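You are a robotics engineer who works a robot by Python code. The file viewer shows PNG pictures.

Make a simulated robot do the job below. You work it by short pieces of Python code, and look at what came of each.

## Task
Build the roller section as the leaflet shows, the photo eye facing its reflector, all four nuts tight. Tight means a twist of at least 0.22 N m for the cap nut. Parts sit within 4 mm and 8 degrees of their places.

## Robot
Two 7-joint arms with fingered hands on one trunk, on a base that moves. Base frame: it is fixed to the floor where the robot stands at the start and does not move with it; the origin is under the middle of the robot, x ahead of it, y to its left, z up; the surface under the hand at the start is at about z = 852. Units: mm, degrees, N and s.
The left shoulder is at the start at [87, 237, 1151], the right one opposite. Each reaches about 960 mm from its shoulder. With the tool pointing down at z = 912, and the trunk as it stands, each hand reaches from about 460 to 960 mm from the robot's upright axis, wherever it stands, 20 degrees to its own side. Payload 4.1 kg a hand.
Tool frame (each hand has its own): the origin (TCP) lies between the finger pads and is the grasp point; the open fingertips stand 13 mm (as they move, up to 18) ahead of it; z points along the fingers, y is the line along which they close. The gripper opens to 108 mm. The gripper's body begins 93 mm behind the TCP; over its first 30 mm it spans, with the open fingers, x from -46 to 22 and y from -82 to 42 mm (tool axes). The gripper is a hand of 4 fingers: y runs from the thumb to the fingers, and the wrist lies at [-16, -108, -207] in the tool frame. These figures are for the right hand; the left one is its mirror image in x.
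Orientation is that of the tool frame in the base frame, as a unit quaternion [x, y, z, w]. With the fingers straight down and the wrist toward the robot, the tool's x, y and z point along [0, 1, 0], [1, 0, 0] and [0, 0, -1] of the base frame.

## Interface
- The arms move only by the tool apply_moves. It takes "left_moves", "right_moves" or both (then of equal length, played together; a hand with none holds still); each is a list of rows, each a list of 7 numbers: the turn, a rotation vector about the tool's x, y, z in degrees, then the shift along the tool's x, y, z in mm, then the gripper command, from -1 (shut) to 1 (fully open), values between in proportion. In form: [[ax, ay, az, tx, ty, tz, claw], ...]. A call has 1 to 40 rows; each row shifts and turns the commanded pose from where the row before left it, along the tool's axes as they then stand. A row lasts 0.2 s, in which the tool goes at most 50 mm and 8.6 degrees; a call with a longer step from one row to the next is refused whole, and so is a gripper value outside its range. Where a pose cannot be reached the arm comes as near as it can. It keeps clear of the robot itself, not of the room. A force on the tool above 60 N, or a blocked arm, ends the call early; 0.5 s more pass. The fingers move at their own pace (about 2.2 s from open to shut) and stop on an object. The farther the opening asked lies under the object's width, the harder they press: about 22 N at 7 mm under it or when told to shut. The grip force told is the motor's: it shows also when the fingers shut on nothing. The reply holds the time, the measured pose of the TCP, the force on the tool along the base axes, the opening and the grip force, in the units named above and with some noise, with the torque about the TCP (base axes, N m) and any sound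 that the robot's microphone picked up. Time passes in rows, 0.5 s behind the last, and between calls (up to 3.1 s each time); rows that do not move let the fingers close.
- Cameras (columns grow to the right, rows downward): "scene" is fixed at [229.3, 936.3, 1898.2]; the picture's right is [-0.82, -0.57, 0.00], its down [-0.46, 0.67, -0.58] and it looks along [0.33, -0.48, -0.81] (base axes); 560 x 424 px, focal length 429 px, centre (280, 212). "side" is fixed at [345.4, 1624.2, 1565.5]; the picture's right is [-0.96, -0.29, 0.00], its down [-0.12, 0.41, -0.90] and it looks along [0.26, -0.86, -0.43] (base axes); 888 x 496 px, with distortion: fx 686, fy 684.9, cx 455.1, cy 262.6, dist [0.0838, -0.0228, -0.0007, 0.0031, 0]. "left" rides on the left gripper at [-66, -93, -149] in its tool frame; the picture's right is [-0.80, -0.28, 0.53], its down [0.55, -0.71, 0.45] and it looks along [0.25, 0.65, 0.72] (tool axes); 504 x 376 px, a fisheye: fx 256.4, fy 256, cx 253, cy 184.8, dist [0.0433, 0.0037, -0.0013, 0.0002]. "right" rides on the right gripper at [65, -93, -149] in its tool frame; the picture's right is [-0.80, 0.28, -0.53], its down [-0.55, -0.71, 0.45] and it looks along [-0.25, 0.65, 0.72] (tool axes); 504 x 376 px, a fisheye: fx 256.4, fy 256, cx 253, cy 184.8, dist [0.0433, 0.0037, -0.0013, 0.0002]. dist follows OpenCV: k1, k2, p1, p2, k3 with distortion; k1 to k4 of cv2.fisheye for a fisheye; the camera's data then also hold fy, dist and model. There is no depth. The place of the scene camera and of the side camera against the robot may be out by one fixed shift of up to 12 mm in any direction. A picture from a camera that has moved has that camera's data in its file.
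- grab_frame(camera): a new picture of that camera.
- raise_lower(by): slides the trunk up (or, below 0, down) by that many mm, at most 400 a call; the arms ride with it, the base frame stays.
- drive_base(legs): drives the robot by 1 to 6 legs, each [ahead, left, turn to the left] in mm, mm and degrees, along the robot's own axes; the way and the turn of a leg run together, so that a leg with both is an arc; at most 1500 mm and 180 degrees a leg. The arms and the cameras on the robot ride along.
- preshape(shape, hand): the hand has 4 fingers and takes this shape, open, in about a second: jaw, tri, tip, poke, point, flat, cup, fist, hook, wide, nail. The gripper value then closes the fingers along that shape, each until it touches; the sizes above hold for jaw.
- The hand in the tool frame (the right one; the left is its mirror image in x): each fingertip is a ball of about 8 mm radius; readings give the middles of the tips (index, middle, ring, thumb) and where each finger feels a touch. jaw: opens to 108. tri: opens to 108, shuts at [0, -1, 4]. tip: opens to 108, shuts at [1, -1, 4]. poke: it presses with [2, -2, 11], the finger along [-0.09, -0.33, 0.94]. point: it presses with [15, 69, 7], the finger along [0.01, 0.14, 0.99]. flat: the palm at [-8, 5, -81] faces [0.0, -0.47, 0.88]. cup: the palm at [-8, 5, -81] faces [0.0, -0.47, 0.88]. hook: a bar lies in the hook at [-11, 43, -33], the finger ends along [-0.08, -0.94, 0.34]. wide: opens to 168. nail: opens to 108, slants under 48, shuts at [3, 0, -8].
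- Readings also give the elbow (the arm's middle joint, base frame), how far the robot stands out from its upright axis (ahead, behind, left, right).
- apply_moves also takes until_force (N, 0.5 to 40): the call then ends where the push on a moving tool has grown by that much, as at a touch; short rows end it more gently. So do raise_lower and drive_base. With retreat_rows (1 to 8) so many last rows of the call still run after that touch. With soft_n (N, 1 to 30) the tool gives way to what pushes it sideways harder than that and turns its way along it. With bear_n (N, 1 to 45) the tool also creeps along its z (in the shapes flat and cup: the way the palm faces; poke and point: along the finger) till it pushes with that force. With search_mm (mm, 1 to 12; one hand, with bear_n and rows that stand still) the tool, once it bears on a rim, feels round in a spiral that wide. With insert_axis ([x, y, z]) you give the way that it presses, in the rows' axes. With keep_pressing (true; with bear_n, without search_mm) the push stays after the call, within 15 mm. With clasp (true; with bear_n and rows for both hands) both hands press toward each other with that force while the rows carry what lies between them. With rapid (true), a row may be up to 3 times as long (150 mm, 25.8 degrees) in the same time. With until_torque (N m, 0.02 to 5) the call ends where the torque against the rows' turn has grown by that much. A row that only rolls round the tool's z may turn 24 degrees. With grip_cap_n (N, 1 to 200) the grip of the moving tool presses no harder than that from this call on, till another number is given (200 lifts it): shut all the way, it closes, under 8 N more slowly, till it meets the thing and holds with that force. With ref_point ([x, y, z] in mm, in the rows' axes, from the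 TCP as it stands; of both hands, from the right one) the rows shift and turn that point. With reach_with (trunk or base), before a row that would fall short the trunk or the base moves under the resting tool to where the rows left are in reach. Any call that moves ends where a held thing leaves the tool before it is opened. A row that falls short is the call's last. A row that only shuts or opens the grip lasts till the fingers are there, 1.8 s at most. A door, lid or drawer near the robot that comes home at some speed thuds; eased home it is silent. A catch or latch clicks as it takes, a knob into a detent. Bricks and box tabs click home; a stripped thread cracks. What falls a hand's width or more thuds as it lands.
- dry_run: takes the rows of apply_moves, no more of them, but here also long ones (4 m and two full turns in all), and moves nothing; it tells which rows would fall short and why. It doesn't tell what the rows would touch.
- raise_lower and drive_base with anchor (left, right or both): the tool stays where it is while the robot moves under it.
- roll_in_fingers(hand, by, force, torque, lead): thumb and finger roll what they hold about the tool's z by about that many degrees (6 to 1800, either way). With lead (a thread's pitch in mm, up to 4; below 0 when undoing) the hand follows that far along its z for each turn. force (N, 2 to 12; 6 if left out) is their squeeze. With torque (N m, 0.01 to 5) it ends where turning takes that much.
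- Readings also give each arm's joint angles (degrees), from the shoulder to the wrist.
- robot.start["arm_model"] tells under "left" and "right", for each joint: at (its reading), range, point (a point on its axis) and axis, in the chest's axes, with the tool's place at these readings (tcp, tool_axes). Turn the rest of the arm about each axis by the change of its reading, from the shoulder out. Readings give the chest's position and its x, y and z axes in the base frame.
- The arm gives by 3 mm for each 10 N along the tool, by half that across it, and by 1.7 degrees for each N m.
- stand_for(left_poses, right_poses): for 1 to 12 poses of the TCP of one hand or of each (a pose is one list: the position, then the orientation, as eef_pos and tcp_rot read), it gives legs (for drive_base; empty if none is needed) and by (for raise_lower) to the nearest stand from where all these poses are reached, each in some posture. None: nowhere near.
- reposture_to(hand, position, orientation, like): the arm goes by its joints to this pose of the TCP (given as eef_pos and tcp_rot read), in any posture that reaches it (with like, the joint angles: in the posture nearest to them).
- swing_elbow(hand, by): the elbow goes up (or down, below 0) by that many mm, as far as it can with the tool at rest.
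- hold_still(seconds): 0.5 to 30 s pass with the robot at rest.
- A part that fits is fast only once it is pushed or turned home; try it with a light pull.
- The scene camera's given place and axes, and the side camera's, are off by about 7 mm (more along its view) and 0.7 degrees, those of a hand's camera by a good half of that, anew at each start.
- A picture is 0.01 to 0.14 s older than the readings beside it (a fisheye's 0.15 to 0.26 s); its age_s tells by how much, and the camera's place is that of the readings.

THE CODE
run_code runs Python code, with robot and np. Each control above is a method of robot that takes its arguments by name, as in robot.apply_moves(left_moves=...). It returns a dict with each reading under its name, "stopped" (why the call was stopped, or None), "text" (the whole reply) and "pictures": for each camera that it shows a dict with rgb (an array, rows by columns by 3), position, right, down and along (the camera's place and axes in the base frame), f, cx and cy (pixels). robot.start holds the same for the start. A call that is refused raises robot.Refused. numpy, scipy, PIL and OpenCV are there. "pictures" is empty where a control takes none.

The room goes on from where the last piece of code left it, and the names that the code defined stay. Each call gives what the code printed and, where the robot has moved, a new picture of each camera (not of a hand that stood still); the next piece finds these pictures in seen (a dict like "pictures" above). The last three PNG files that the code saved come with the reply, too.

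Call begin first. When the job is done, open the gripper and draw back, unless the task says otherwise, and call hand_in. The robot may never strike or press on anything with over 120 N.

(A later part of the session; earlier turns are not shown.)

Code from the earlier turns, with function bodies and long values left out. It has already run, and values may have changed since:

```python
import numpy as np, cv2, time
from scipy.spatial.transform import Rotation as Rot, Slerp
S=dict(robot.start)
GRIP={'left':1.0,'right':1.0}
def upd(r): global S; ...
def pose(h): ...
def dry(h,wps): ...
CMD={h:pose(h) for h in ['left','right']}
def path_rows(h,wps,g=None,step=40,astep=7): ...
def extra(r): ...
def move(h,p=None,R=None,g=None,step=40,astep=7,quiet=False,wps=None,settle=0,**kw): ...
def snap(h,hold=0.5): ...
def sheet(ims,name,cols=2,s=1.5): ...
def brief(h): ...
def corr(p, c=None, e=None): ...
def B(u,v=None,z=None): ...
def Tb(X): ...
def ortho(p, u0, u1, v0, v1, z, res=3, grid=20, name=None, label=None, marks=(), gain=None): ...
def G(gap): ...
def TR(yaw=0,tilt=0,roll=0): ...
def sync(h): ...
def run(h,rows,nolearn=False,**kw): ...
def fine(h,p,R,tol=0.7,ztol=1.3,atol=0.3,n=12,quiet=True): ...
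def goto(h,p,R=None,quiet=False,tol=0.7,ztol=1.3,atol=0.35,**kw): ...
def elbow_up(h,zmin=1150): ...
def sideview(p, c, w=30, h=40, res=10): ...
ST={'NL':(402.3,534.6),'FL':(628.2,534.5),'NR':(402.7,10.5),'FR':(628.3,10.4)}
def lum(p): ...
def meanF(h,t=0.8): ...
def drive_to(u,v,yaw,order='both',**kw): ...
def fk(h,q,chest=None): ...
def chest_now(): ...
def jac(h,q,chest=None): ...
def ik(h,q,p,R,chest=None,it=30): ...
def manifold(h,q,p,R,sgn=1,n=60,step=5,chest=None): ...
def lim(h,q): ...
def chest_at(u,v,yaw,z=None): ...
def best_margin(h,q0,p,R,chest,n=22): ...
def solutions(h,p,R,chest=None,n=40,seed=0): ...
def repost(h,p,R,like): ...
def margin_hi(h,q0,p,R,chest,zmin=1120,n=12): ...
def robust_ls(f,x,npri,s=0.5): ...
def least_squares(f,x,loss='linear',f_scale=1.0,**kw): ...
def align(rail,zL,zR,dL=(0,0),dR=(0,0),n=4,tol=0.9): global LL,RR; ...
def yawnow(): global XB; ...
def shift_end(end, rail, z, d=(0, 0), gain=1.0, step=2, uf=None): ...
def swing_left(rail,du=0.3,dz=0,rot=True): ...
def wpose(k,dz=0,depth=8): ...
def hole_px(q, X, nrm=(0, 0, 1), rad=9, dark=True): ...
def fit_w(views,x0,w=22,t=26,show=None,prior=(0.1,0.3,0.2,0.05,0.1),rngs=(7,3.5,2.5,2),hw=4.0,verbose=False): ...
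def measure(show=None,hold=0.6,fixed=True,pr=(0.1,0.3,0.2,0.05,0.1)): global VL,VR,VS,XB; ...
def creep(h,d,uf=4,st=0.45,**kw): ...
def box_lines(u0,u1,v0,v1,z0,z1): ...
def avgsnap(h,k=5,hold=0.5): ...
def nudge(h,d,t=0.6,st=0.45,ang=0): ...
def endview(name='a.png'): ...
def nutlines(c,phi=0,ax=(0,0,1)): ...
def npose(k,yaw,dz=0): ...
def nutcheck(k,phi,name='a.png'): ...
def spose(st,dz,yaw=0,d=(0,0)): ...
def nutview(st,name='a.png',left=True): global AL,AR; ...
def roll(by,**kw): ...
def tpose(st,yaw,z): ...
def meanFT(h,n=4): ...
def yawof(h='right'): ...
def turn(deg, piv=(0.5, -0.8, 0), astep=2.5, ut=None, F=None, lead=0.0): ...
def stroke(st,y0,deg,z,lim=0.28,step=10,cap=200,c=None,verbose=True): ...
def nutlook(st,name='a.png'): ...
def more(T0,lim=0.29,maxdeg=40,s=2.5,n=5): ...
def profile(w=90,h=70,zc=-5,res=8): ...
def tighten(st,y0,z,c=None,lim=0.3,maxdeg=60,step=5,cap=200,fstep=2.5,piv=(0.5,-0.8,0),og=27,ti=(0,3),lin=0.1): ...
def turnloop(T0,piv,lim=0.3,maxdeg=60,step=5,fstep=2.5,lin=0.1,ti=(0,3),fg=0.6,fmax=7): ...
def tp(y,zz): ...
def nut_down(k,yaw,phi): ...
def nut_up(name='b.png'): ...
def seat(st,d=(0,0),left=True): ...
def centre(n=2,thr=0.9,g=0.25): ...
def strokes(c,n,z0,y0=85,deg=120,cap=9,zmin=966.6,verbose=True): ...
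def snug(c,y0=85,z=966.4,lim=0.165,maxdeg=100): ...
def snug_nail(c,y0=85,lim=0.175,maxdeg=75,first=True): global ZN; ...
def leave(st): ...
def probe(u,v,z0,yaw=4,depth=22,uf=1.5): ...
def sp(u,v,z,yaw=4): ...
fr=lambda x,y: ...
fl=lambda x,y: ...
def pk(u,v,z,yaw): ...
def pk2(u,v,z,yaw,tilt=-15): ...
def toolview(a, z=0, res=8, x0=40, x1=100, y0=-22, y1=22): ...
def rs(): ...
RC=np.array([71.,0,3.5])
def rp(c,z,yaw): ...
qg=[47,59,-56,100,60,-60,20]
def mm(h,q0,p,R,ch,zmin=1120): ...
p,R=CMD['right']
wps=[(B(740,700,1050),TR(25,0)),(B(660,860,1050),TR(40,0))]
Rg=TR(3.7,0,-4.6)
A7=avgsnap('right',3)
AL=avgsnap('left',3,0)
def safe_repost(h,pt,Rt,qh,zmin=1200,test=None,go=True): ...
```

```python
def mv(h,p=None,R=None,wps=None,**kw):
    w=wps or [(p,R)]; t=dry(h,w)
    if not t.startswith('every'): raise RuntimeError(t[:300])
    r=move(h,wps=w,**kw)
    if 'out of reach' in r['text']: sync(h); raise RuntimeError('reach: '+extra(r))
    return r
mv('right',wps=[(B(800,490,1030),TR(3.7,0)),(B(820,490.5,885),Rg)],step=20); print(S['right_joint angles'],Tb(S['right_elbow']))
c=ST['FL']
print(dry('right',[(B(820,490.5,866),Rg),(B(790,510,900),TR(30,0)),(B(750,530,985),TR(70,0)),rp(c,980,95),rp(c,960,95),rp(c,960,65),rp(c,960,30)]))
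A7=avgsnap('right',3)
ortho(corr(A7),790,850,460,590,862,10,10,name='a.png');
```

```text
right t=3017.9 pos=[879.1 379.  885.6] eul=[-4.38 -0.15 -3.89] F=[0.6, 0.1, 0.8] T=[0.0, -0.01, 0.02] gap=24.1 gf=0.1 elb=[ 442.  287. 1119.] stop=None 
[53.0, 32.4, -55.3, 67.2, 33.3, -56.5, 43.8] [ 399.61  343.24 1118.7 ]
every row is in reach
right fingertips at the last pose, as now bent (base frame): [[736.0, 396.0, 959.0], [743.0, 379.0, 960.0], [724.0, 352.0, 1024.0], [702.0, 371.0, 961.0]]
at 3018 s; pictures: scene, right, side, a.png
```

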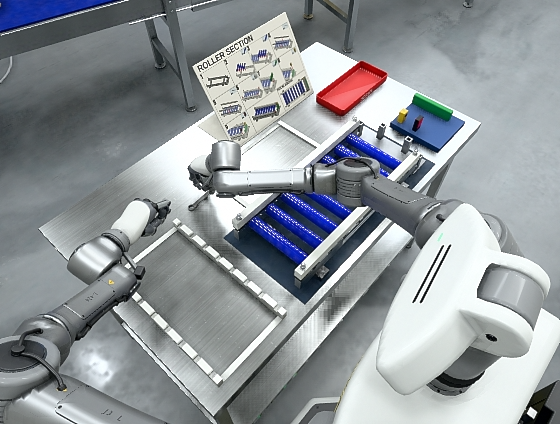

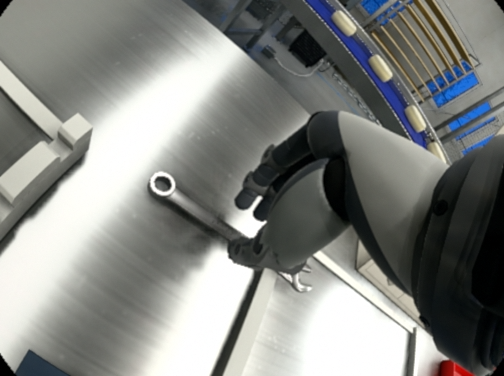

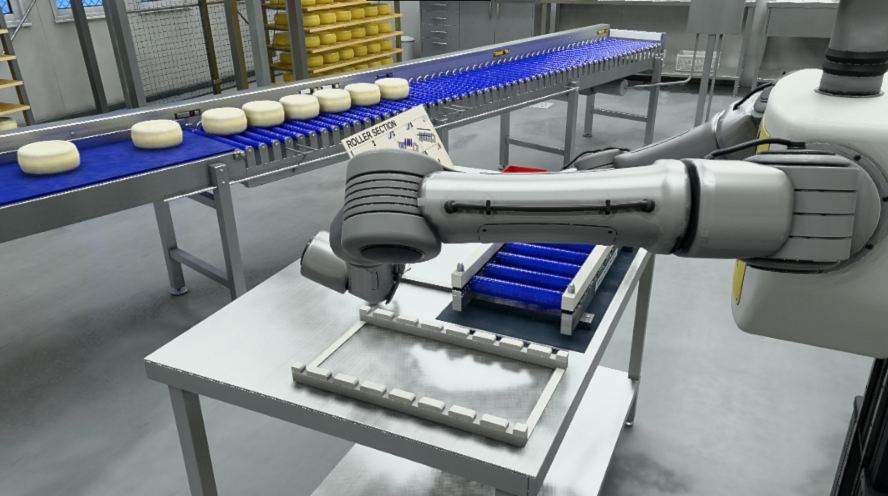

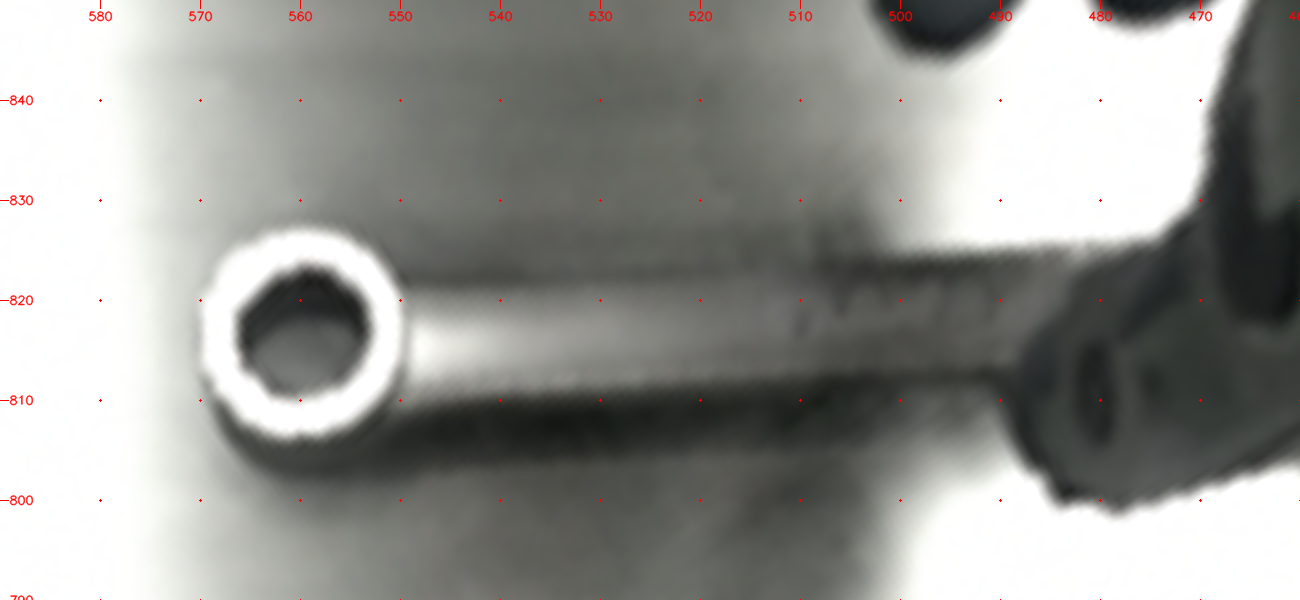

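```python
elbow_up('right',1170)
Rg=TR(1.7,0,-4.6)
goto('right',B(819.3,489.8,876),Rg,step=5)
r=creep('right',[0,0,-15],uf=1.8,st=0.7); print(S['right_touch'],meanF('right',0.5))
nudge('right',(0,0,1.0))
r=run('right',[[0,0,0,0,0,0,-1.]]*4,grip_cap_n=10); print(brief('right'),extra(r))
def hold(): return ([S['right_touch'][k] for k in (0,1,3)],S['right_finger_gap'],S['right_grip_force'])
print(hold())
p,R=CMD['right']; r=move('right',p+[0,0,8],R,step=3,quiet=True); print(meanF('right',0.5),hold())
def two(c,name='a.png',ztop=None):
    a=rs(); b=snap('left',0); p,R=a['tp']; rc=p+R.apply(RC); zt=ztop or rc[2]+4.5; t=Tb(rc)
    i1=ortho(corr(a),c[0]-22,c[0]+22,c[1]-22,c[1]+22,zt,15,5,marks=[(t[0],t[1],10.3),(t[0],t[1],6.9)])
    i2=sideview(corr(b),B(c[0],c[1],968),60,22,15)
    sheet([i1,i2],name,2,1); print('ring nominal',t,'yaw',round(yawof(),1),hold(),round(S['time'])); return a,b
c=ST['FL']
if S['right_finger_gap']>8:
    mv('right',wps=[(B(795,510,900),TR(30,0)),(B(750,530,988),TR(70,0)),rp(c,982,95)],step=22,astep=7,quiet=True)
    fine('right',*rp(c,981,95),1.0,1.3,0.6)
    a,b=two(c)
```

```text
elbow 1120.0 -> [456.5, 265.1, 1190.7] 
goto right True T [819.05 489.86 875.8 ] err [ 0.24 -0.09  0.2 ] [-0.14  0.   -0.08] elb [ 458.  268. 1184.] gap 24.1 tries 2
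 creep [819.35 490.61 864.3 ] stopped in row 20 (right hand): the force on the tool changed by as much as was asked; the commanded pose now lies on the row's line, as far along as the tool got [-0.2, 0.4, 2.6]
[[14.8, 20.5, 13.0], None, None, None] [-0.19  0.4   0.69]
 nudge (0, 0, 1.0) [819.97 490.49 865.  ] F [-0.06  0.   -0.32] [0.04, 0.02, 0.01]
right t=3030.2 pos=[878.2 376.3 865. ] eul=[-4.47  0.01 -5.92] F=[-0.1, 0.7, -0.6] T=[0.0, 0.0, 0.0] gap=8.6 gf=10.3 elb=[ 457.  271. 1175.] stop=None 
([[9.7, 5.2, 4.7], [-10.1, 6.2, 3.1], [-0.2, -7.8, 2.3]], 8.6, 10.3)
[ 0.1  -0.32 -0.86] ([[9.9, 5.5, 4.3], [-9.9, 6.5, 3.5], [-0.7, -8.0, 3.3]], 8.9, 10.0)
ring nominal [627.55 535.13 981.99] yaw 94.8 ([[10.3, 5.0, 3.3], [-9.7, 6.6, 4.0], [-0.4, -7.4, 3.8]], 7.2, 10.0) 3035
at 3035 s; pictures: scene, right, side, a.png
```

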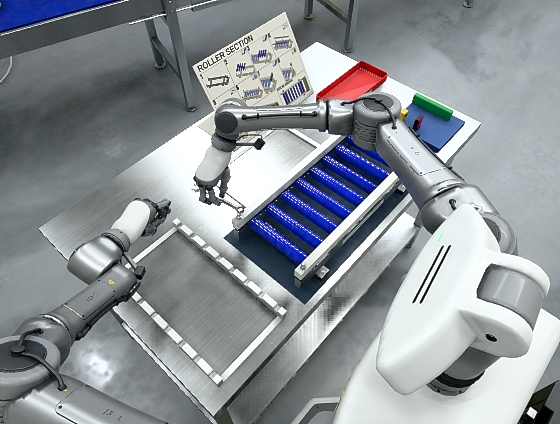

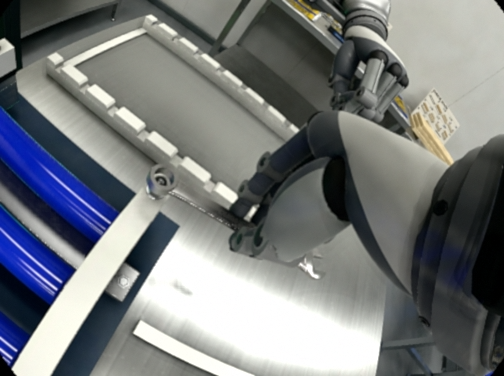

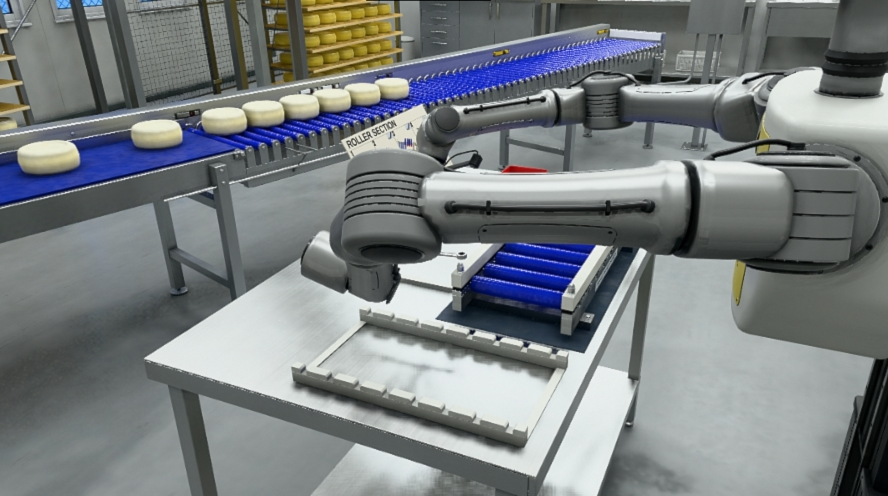

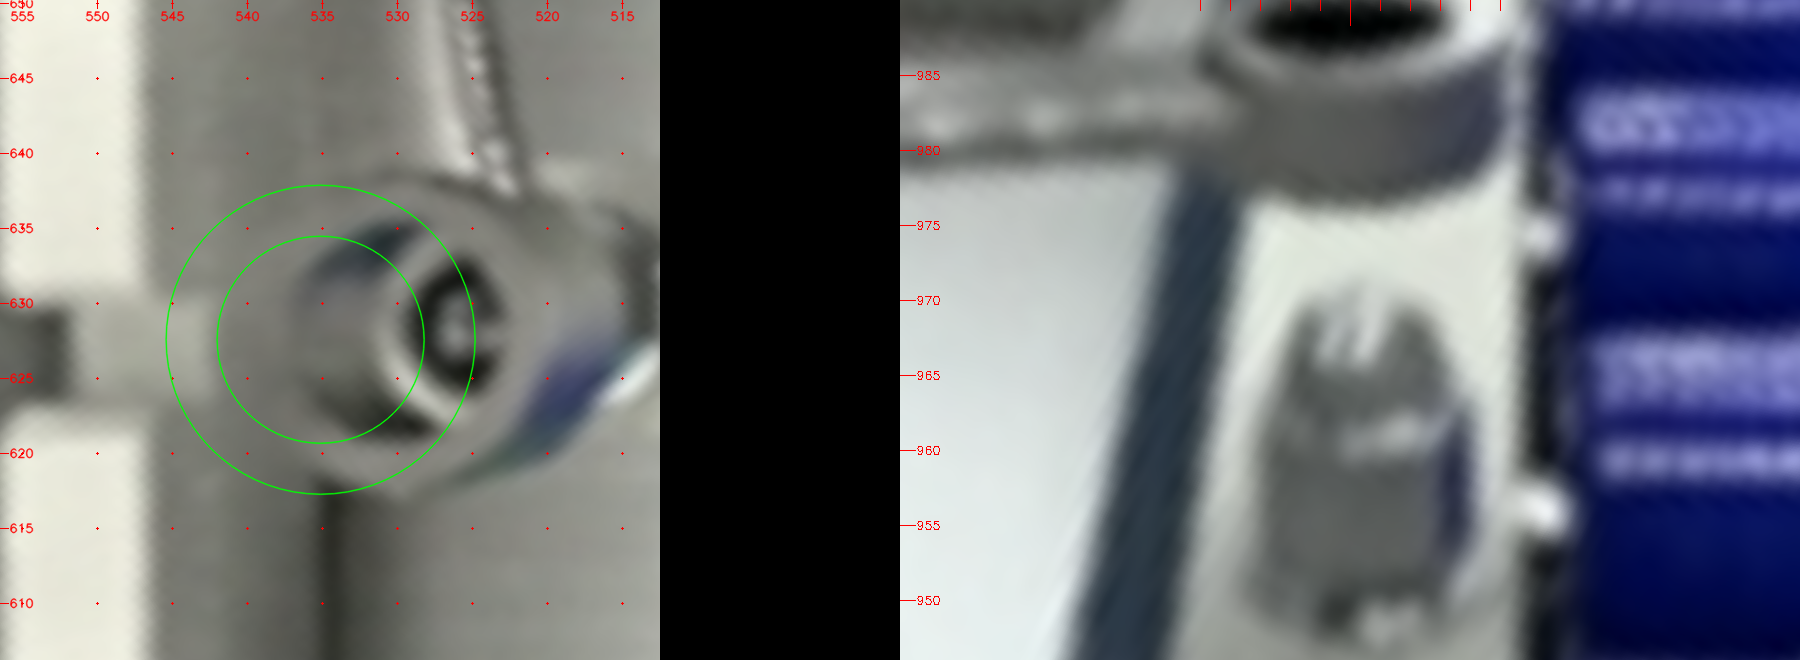

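```python
RC=np.array([70.7,-5.7,3.5]); c=(627.9,534.5)
move('right',*rp(c,977,95),step=2.5,quiet=True)
r=move('right',*rp(c,967.5,95),step=1.2,quiet=True,until_force=2.0)
F,T=meanFT('right',2); print(Tb(F),Tb(T))
a,b=two(c)
```

```text
[ 1.54  0.13 -0.22] [-0.01 -0.    0.01]
ring nominal [627.29 535.77 967.37] yaw 95.0 ([[10.5, 4.4, 4.2], [-9.8, 5.7, 3.6], [-0.3, -7.8, 3.8]], 7.4, 9.5) 3040
at 3040 s; pictures: scene, right, side, a.png
```

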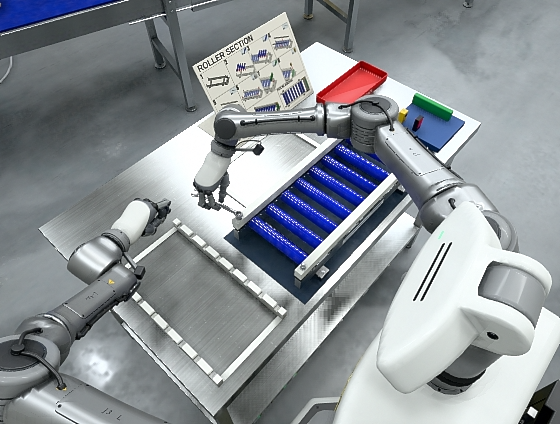

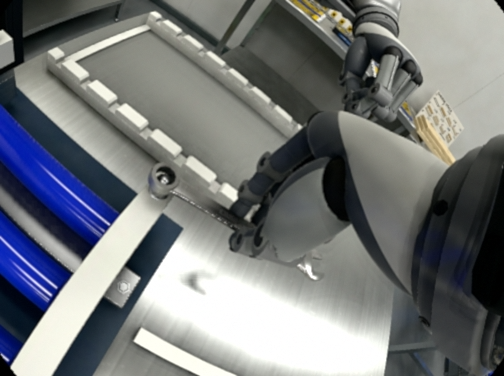

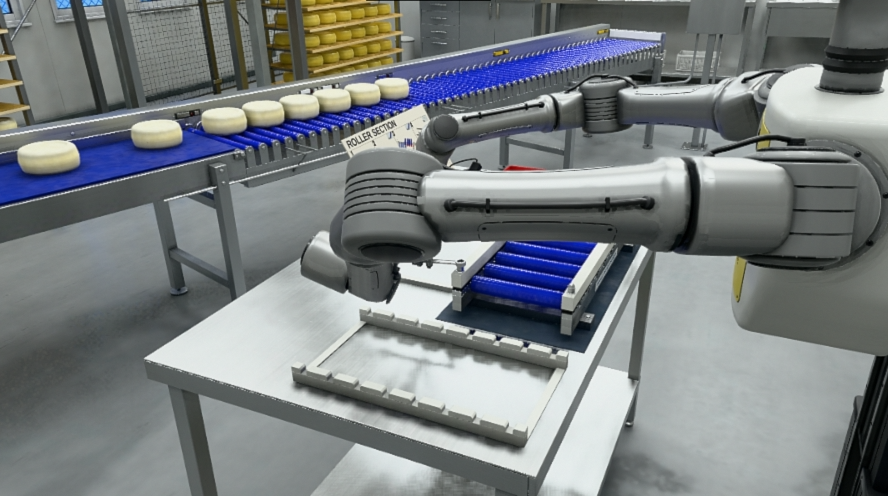

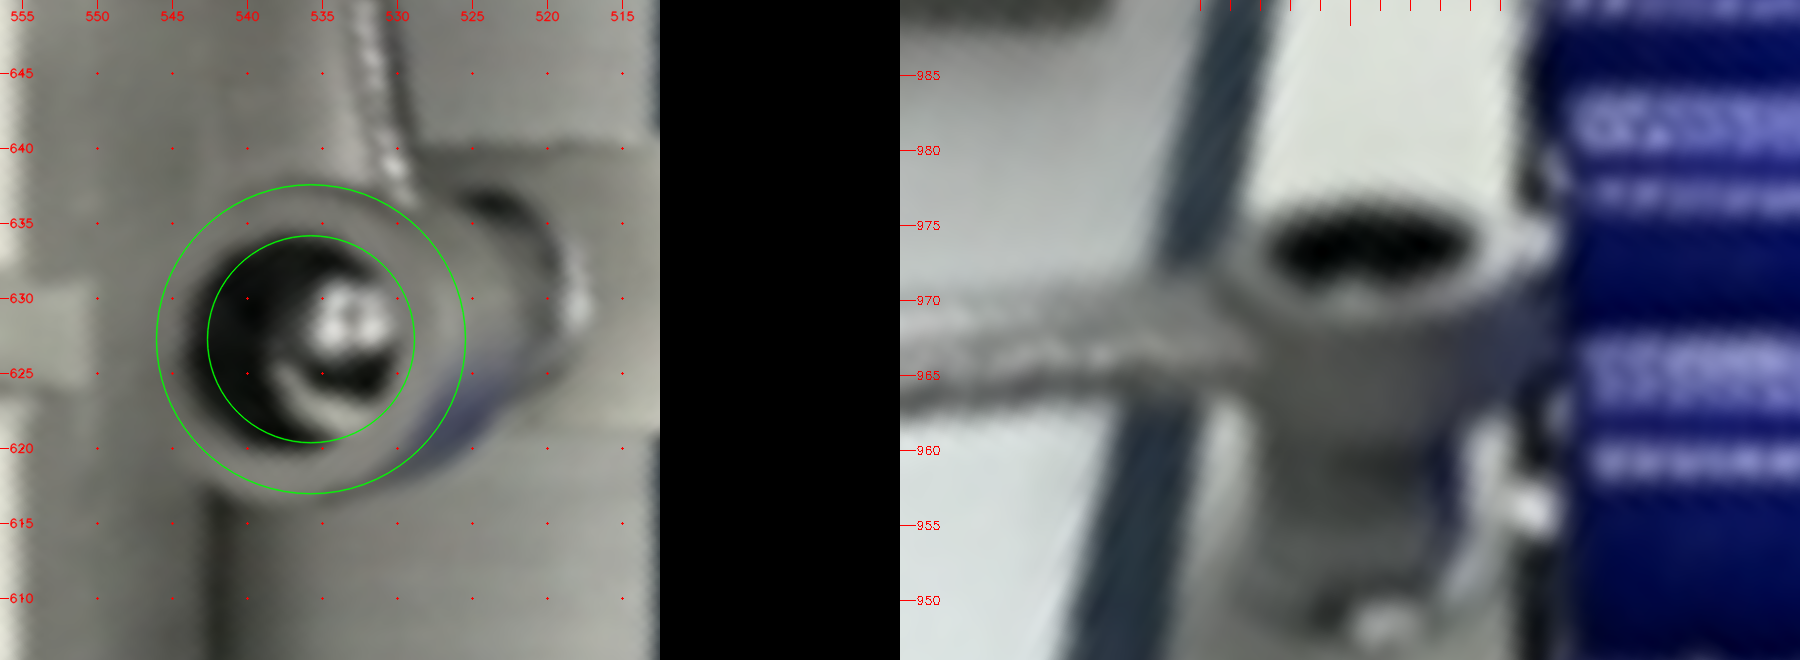

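```python
W=-0.8
class SP: pass
sp_=SP(); sp_.c=np.array(c,float); sp_.z=967.5; sp_.yaw=95.
def meas(n=1):
    F,T=meanFT('right',n); F=F-[0,0,W]; p,R=pose('right'); r=(p-B(*sp_.c,0))/1000
    Tn=T[2]+r[0]*F[1]-r[1]*F[0]; Ft=R.inv().apply(F)
    return Tn,Ft,T
def sw(dyaw,dz=0,n=1,dx=0,dy=0,say=True,ast=2.0,uf=None):
    global RC
    m=max(1,int(np.ceil(max(abs(dyaw)/ast,abs(dz)/1.5)))); RC0=RC.copy(); wps=[]
    for i in range(1,m+1):
        RC=RC0-np.array([dx,dy,0])*i/m
        wps.append(rp(sp_.c,sp_.z+dz*i/m,sp_.yaw+dyaw*i/m))
    sp_.z+=dz; sp_.yaw+=dyaw
    kw={'until_force':uf} if uf else {}
    r=run('right',path_rows('right',wps,astep=8),nolearn=True,**kw)
    if r['stopped']: print('  STOP',r['stopped'][:90])
    Tn,Ft,T=meas(n); p,R=pose('right')
    if say: print(f"{S['time']:.0f} yaw {yawof():.1f} ring",np.round(Tb(p+R.apply(RC)),1),f'Tn {Tn:.3f} Ftool',np.round(Ft,1),'Tz',round(T[2],2),S['right_finger_gap'],[S['right_touch'][k] and S['right_touch'][k][1:] for k in (0,1,3)])
    return Tn,Ft
Tn,Ft=sw(0,-0.3,dx=-0.8)
for i in range(9):
    Tn,Ft=sw(-4,dx=float(np.clip(Ft[0]*0.3,-0.6,0.6)))
    if Tn>0.08 or Ft[2]>-0.1 or S['right_finger_gap']<5.5: break
a,b=two(c)
```

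```text
3041 yaw 95.0 ring [626.7 535.4 967. ] Tn 0.005 Ftool [-0.8  0.1  0. ] Tz 0.0 7.4 [[4.2, 4.5], [6.2, 4.5], [-8.1, 3.3]]
3042 yaw 91.2 ring [627.3 534.9 966. ] Tn -0.009 Ftool [-0.2  0.2 -0.3] Tz -0.02 8.6 [[4.6, 3.4], [5.9, 4.3], [-8.7, 3.1]]
3044 yaw 86.9 ring [626.6 533.6 967.5] Tn 0.034 Ftool [-0.5  0.5 -0.1] Tz 0.0 9.2 [[3.9, 3.8], [6.1, 4.4], [-8.6, 3.2]]
3046 yaw 83.0 ring [626.8 535.2 967.6] Tn -0.011 Ftool [ 0.5 -0.1 -0. ] Tz -0.01 9.2 [[4.0, 3.8], [6.1, 3.9], [-7.9, 2.8]]
ring nominal [626.78 535.17 967.6 ] yaw 83.0 ([[9.0, 4.0, 3.8], [-10.7, 6.1, 3.9], [-0.5, -7.9, 2.8]], 9.2, 9.9) 3046
at 3045 s; pictures: scene, right, side, a.png
```

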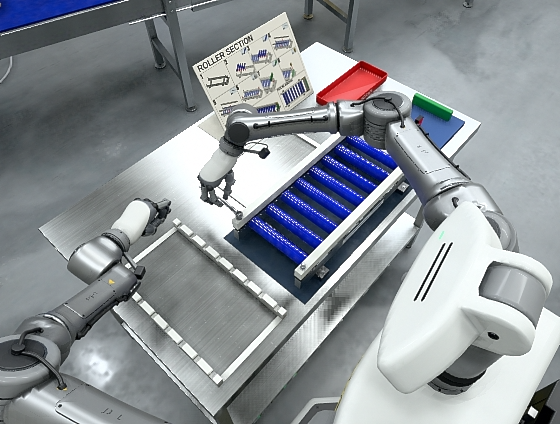

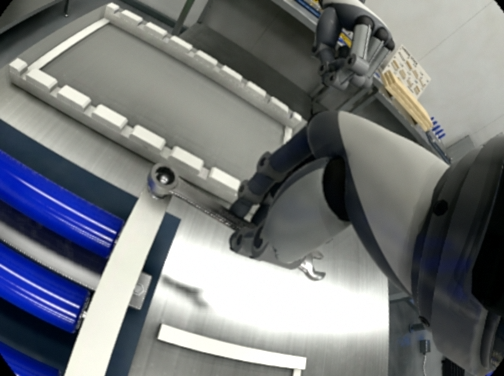

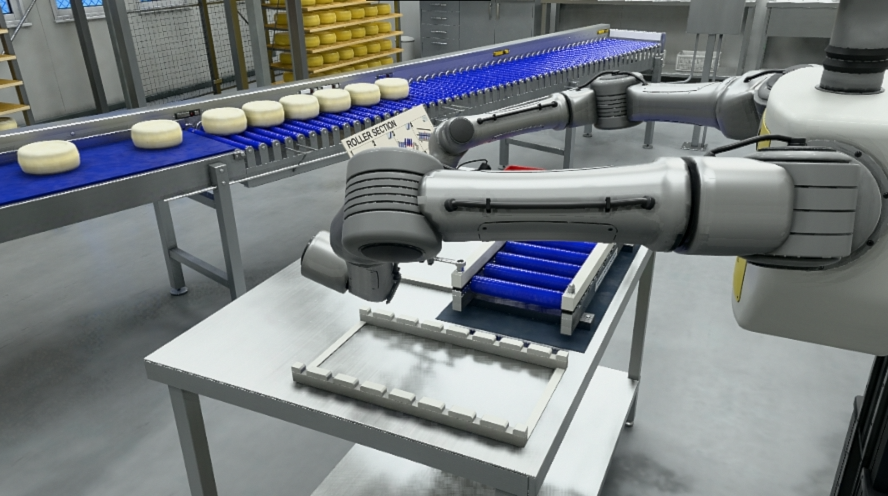

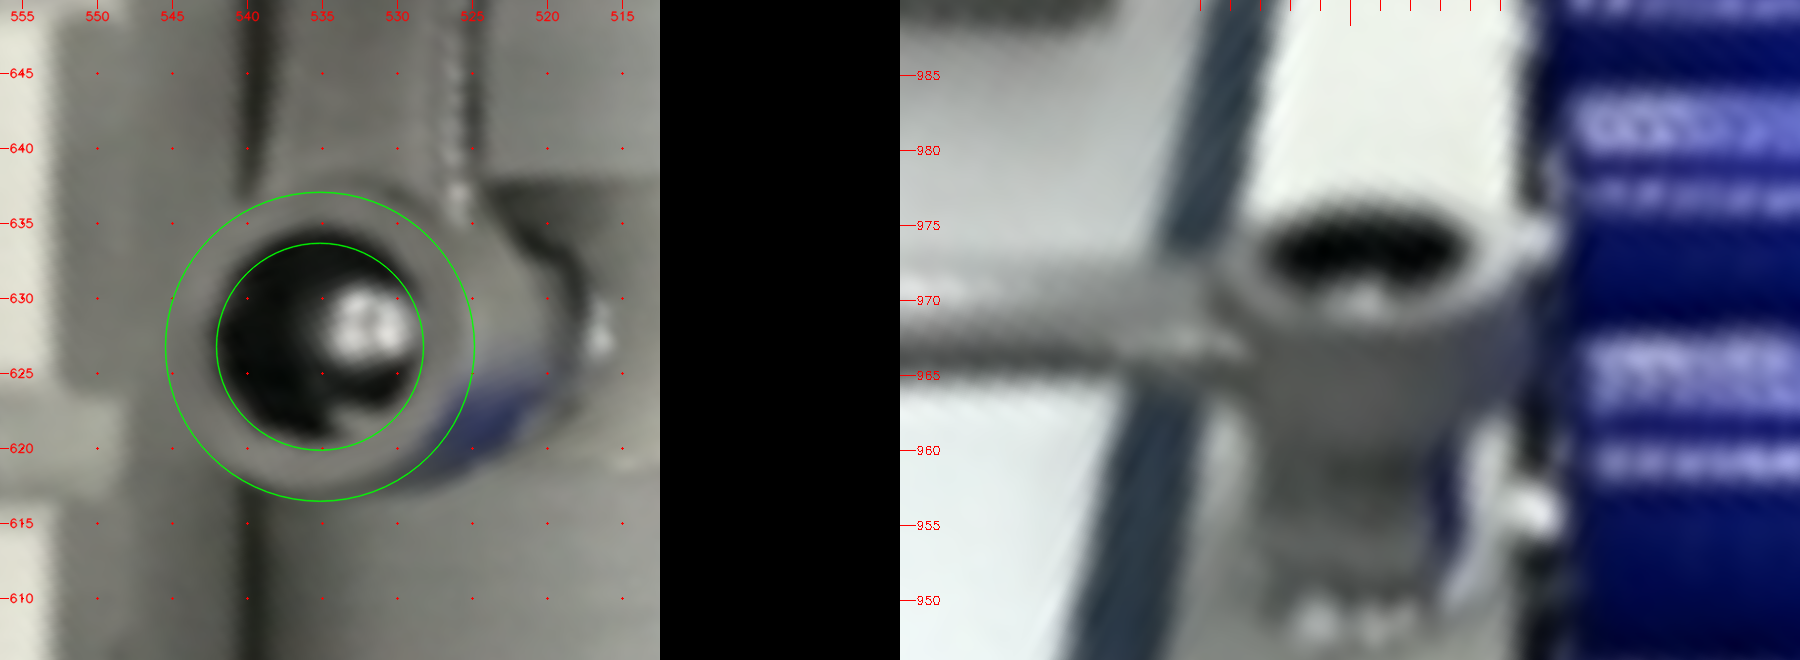

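```python
sp_.pitch=0.
def rp(c,z,yaw,pitch=0.):
    R=TR(yaw,0); return B(c[0],c[1],z)-R.apply(RC),R*Rot.from_euler('y',-pitch,degrees=True)
def sw(dyaw,dz=0,n=1,dx=0,dy=0,dp=0,say=True,ast=2.0,uf=None):
    global RC
    m=max(1,int(np.ceil(max(abs(dyaw)/ast,abs(dz)/1.5,abs(dp)/1.5)))); RC0=RC.copy(); wps=[]
    for i in range(1,m+1):
        RC=RC0-np.array([dx,dy,0])*i/m
        wps.append(rp(sp_.c,sp_.z+dz*i/m,sp_.yaw+dyaw*i/m,sp_.pitch+dp*i/m))
    sp_.z+=dz; sp_.yaw+=dyaw; sp_.pitch+=dp
    kw={'until_force':uf} if uf else {}
    r=run('right',path_rows('right',wps,astep=8),nolearn=True,**kw)
    if r['stopped']: print('  STOP',r['stopped'][:90])
    Tn,Ft,T=meas(n); p,R=pose('right')
    if say: print(f"{S['time']:.0f} yaw {sp_.yaw:.1f} z {p[2]:.1f} Tn {Tn:.3f} Ftool",np.round(Ft,1),'Tz',round(T[2],2),S['right_finger_gap'],[S['right_touch'][k] and S['right_touch'][k][1:] for k in (0,1,3)])
    return Tn,Ft
Tn,Ft=sw(0,-0.5,dp=3)
ims=[]
for i in range(8):
    Tn,Ft=sw(-4,dx=float(np.clip(Ft[0]*0.25,-0.5,0.5)))
    b=snap('left',0); ims.append(sideview(corr(b),B(c[0],c[1],965),36,16,11))
    if Tn>0.08 or S['right_finger_gap']<5.5: break
sheet(ims,'b.png',4,1)
a,b=two(c)
```

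```text
3047 yaw 83.0 z 971.2 Tn 0.022 Ftool [ 0.4  0.6 -0.3] Tz -0.02 8.2 [[4.4, 3.3], [7.0, 11.2], [-7.3, 4.4]]
3048 yaw 79.0 z 969.5 Tn -0.032 Ftool [ 0.1 -0.2 -0.1] Tz -0.02 7.4 [[5.4, 3.1], [7.6, 10.9], [-7.0, 3.7]]
3050 yaw 75.0 z 969.1 Tn -0.023 Ftool [-0.4 -0.   0.1] Tz -0.02 8.4 [[4.8, 4.3], [7.0, 10.7], [-7.8, 4.6]]
3051 yaw 71.0 z 969.5 Tn -0.006 Ftool [ 0.1 -0.2 -0.5] Tz 0.01 6.9 [[5.6, 3.7], None, [-6.2, 3.5]]
3052 yaw 67.0 z 970.9 Tn -0.000 Ftool [ 0.  -0.  -0.1] Tz 0.0 3.7 [[5.9, 4.2], None, [-6.0, 3.6]]
ring nominal [628.34 534.45 963.98] yaw 67.0 ([[9.5, 5.9, 4.2], None, [3.4, -6.0, 3.6]], 3.7, 10.0) 3052
at 3053 s; pictures: scene, right, side, b.png, a.png
```

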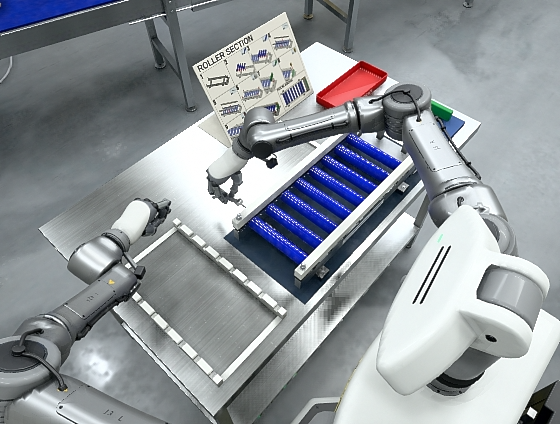

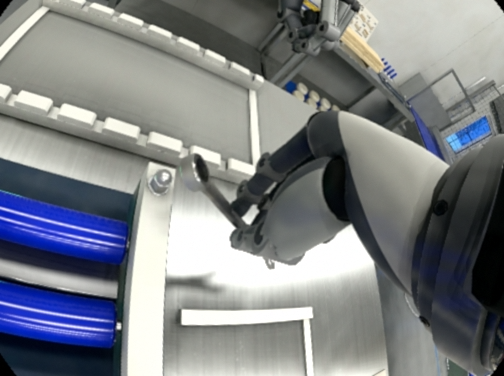

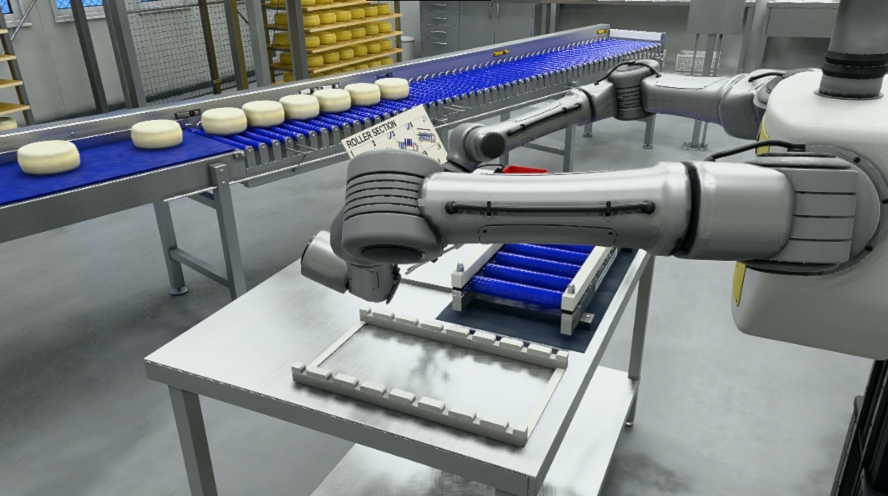

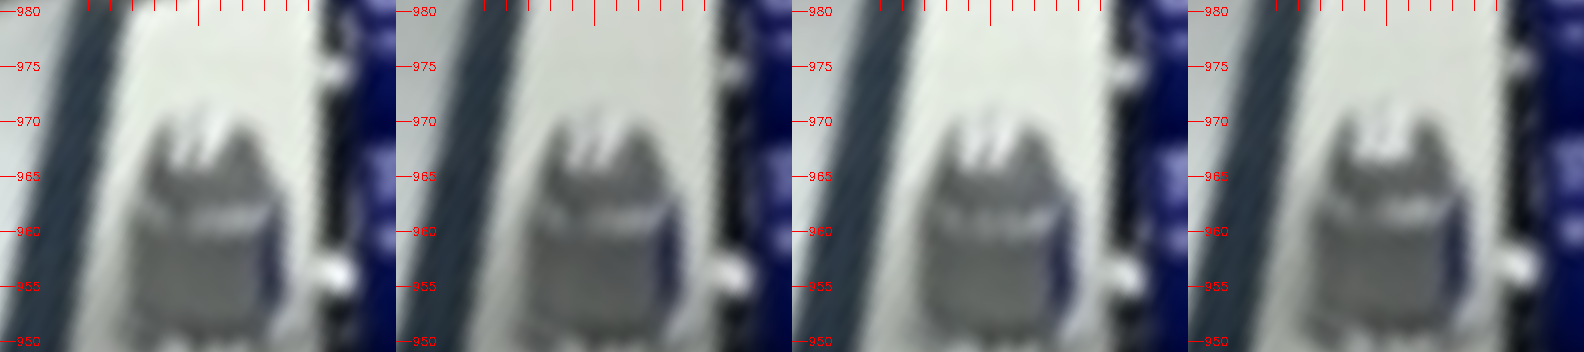

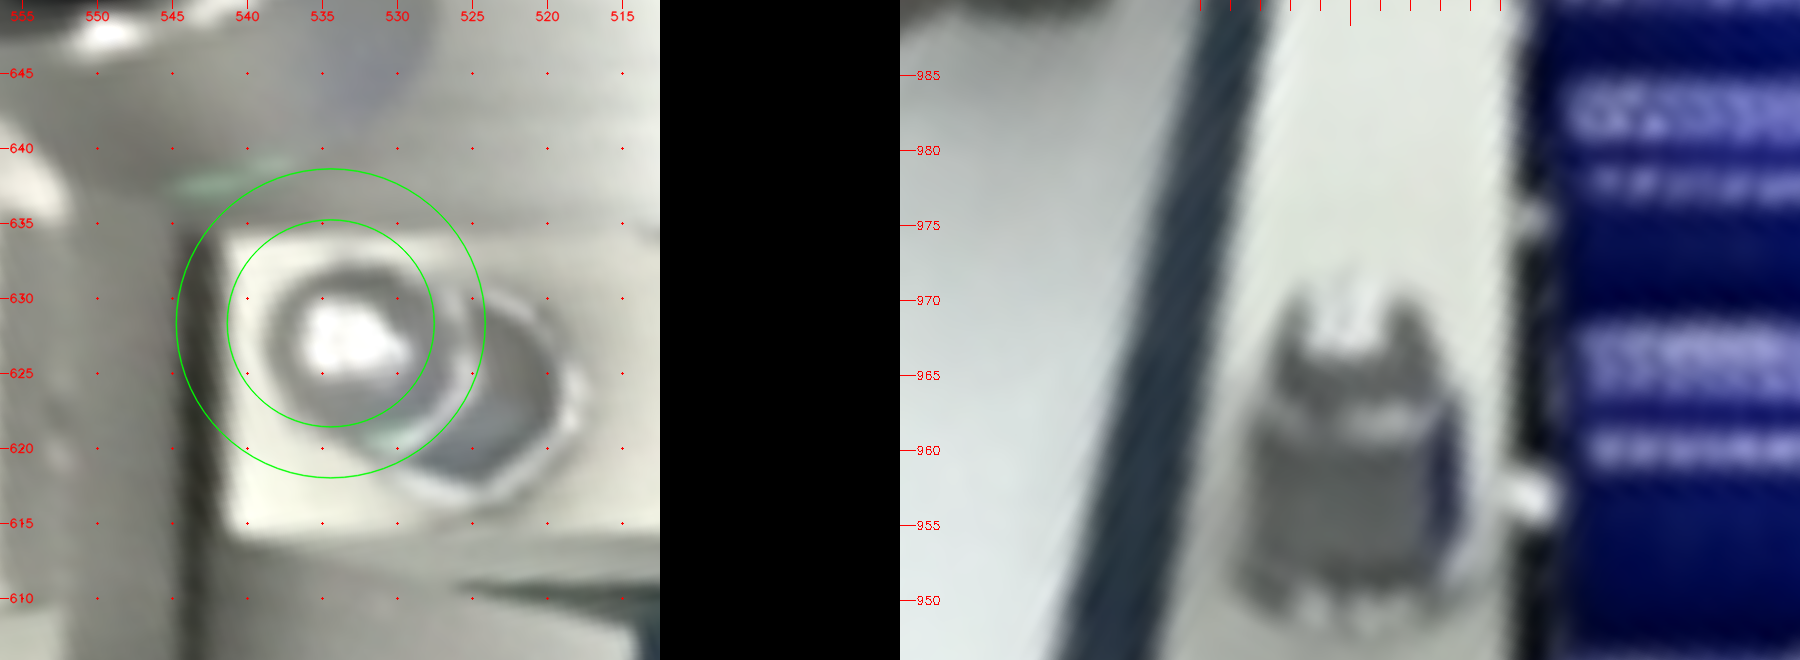

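```python
p,R=CMD['right']
r=move('right',wps=[(p+B(40,8,-12),R),(p+B(70,14,-45),R)],step=25)
print(hold(),r['text'][-300:])
if not r['stopped'] and S['right_finger_gap']>1:
    p,R=CMD['right']
    r=move('right',p+B(0,0,-56),R,step=6,until_force=3)
    print(hold(),meanF('right',0.5))
```

```text
right t=3054.6 pos=[829.2 418.7 924.8] eul=[-2.72 -0.04 59.26] F=[-0.1, 0.3, -0.2] T=[0.05, -0.03, -0.04] gap=3.6 gf=9.5 elb=[ 456.  241. 1228.] stop=None 
([[9.2, 5.6, 4.6], None, [3.0, -6.3, 4.1]], 3.6, 9.5) a turn about the tool's z of: [10.0, -30.0]
trunk travel left (down, up): [-798.0, 142.0]
robot x, y, heading: [92.1, 710.5, -7.6]
stands out: [823.0, 289.0, 452.0, 490.0]
chest position: [99.0, 706.9, 1292.3]
chest axes: [[0.9912, -0.1322, -0.0054], [0.1322, 0.9912, 0.0004], [0.0053, -0.0011, 1.0]]
right t=3056.8 pos=[829.6 419.5 888.7] eul=[-2.72 -0.04 59.26] F=[0.5, -0.8, 0.4] T=[-0.01, -0.03, -0.01] gap=0.0 gf=5.7 elb=[ 459.  251. 1209.] stop=stopped in row 8 (right hand): the held thing left the tool; the commanded pose is now the measured one stopped in row 8 (right hand): the held thing left the tool; the commanded pose is now the measured one
([[9.2, 5.6, 4.6], None, [3.0, -6.3, 4.1]], 0.0, 5.7) [ 0.07 -0.18 -0.42]
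at 3057 s; pictures: scene, right, side
```

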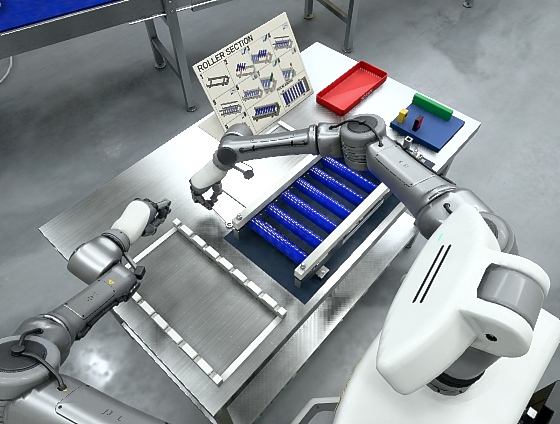

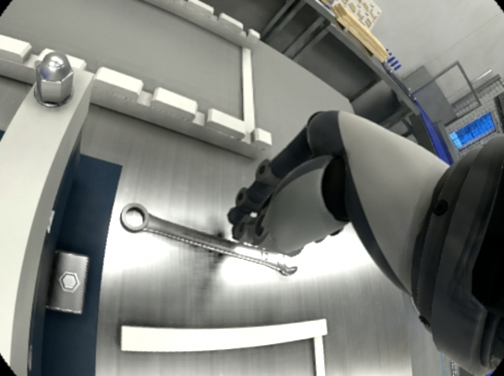

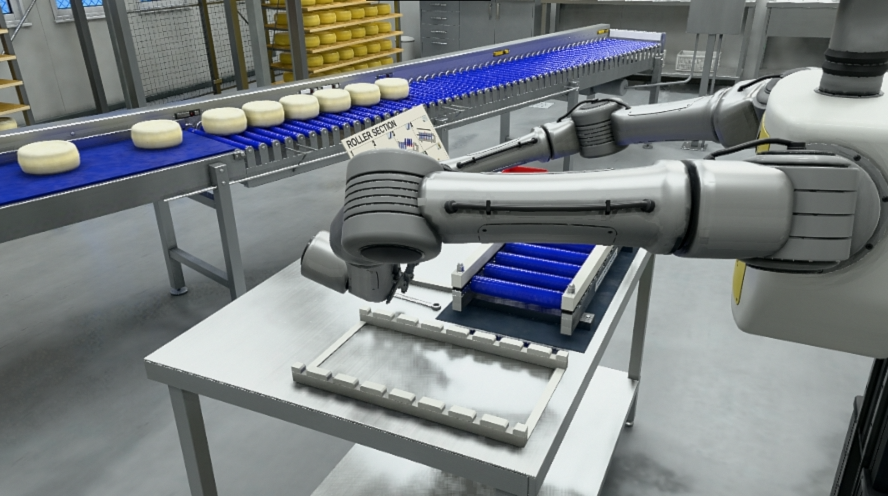

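```python
sync('right')
p,R=CMD['right']; move('right',p+[0,0,45],R,g=G(30),step=10,grip_cap_n=200)
A1=avgsnap('right',2); i1=ortho(corr(A1),660,880,460,600,857,5,10,name='a.png')
p,R=CMD['right']; move('right',p+[0,0,50],R,step=15,quiet=True)
upd(robot.preshape(shape='poke',hand='right')); GRIP['right']=1
upd(robot.hold_still(seconds=1.0))
for tilt,uu in ((-38,800),(5,790)):
    mv('right',*pk2(uu,400,930,80,tilt),step=20,astep=6,quiet=True)
    print(Tb(S['right_elbow']).round(),S['right_joint angles'],Tb(fk('right',S['right_joint angles'])[2][5]).round())
    mv('right',*pk2(uu,400,868,80,tilt),step=10,quiet=True,until_force=4)
    r=creep('right',[0,0,-16],uf=6,st=0.8); print(Tb(meanF('right',0.5)),S['right_touch'][0],S['right_fingertips'][0])
    for k in range(4):
        p,R=CMD['right']; run('right',path_rows('right',[(p+B(6,0,0),R)],step=2),nolearn=True); F=Tb(S['right_wrist_force']); F2=Tb(meanF('right',0.5))
        print('   ',Tb(pose('right')[0]),F,F2,round(np.hypot(*F2[:2])/F2[2],2),S['right_fingertips'][0])
    p,R=CMD['right']; move('right',p+B(-4,0,60),R,step=10,quiet=True)
```

```text
right t=3058.7 pos=[831.6 420.3 934.2] eul=[-2.95 -0.09 59.37] F=[0.0, 0.3, -0.4] T=[-0.01, 0.04, 0.01] gap=30.9 gf=0.1 elb=[ 451.  238. 1234.] stop=None 
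Traceback (most recent call last):
  File "code237", line 8, in <module>
    mv('right',*pk2(uu,400,930,80,tilt),step=20,astep=6,quiet=True)
    ~~^^^^^^^^^^^^^^^^^^^^^^^^^^^^^^^^^^^^^^^^^^^^^^^^^^^^^^^^^^^^^
  File "code231", line 3, in mv
    if not t.startswith('every'): raise RuntimeError(t[:300])
                                  ^^^^^^^^^^^^^^^^^^^^^^^^^^^
RuntimeError: right hand would fall short: row 2, 3 (row 2: the arm is stretched; short by 7.0 mm and 2.0 degrees; no clear posture reaches the last pose from here; it does with the base 100.0 mm ahead and 0.0 to the left and the trunk moved by -150.0; with reach_with the robot looks for a place from which the ro
at 3063 s; pictures: scene, right, side, a.png
```

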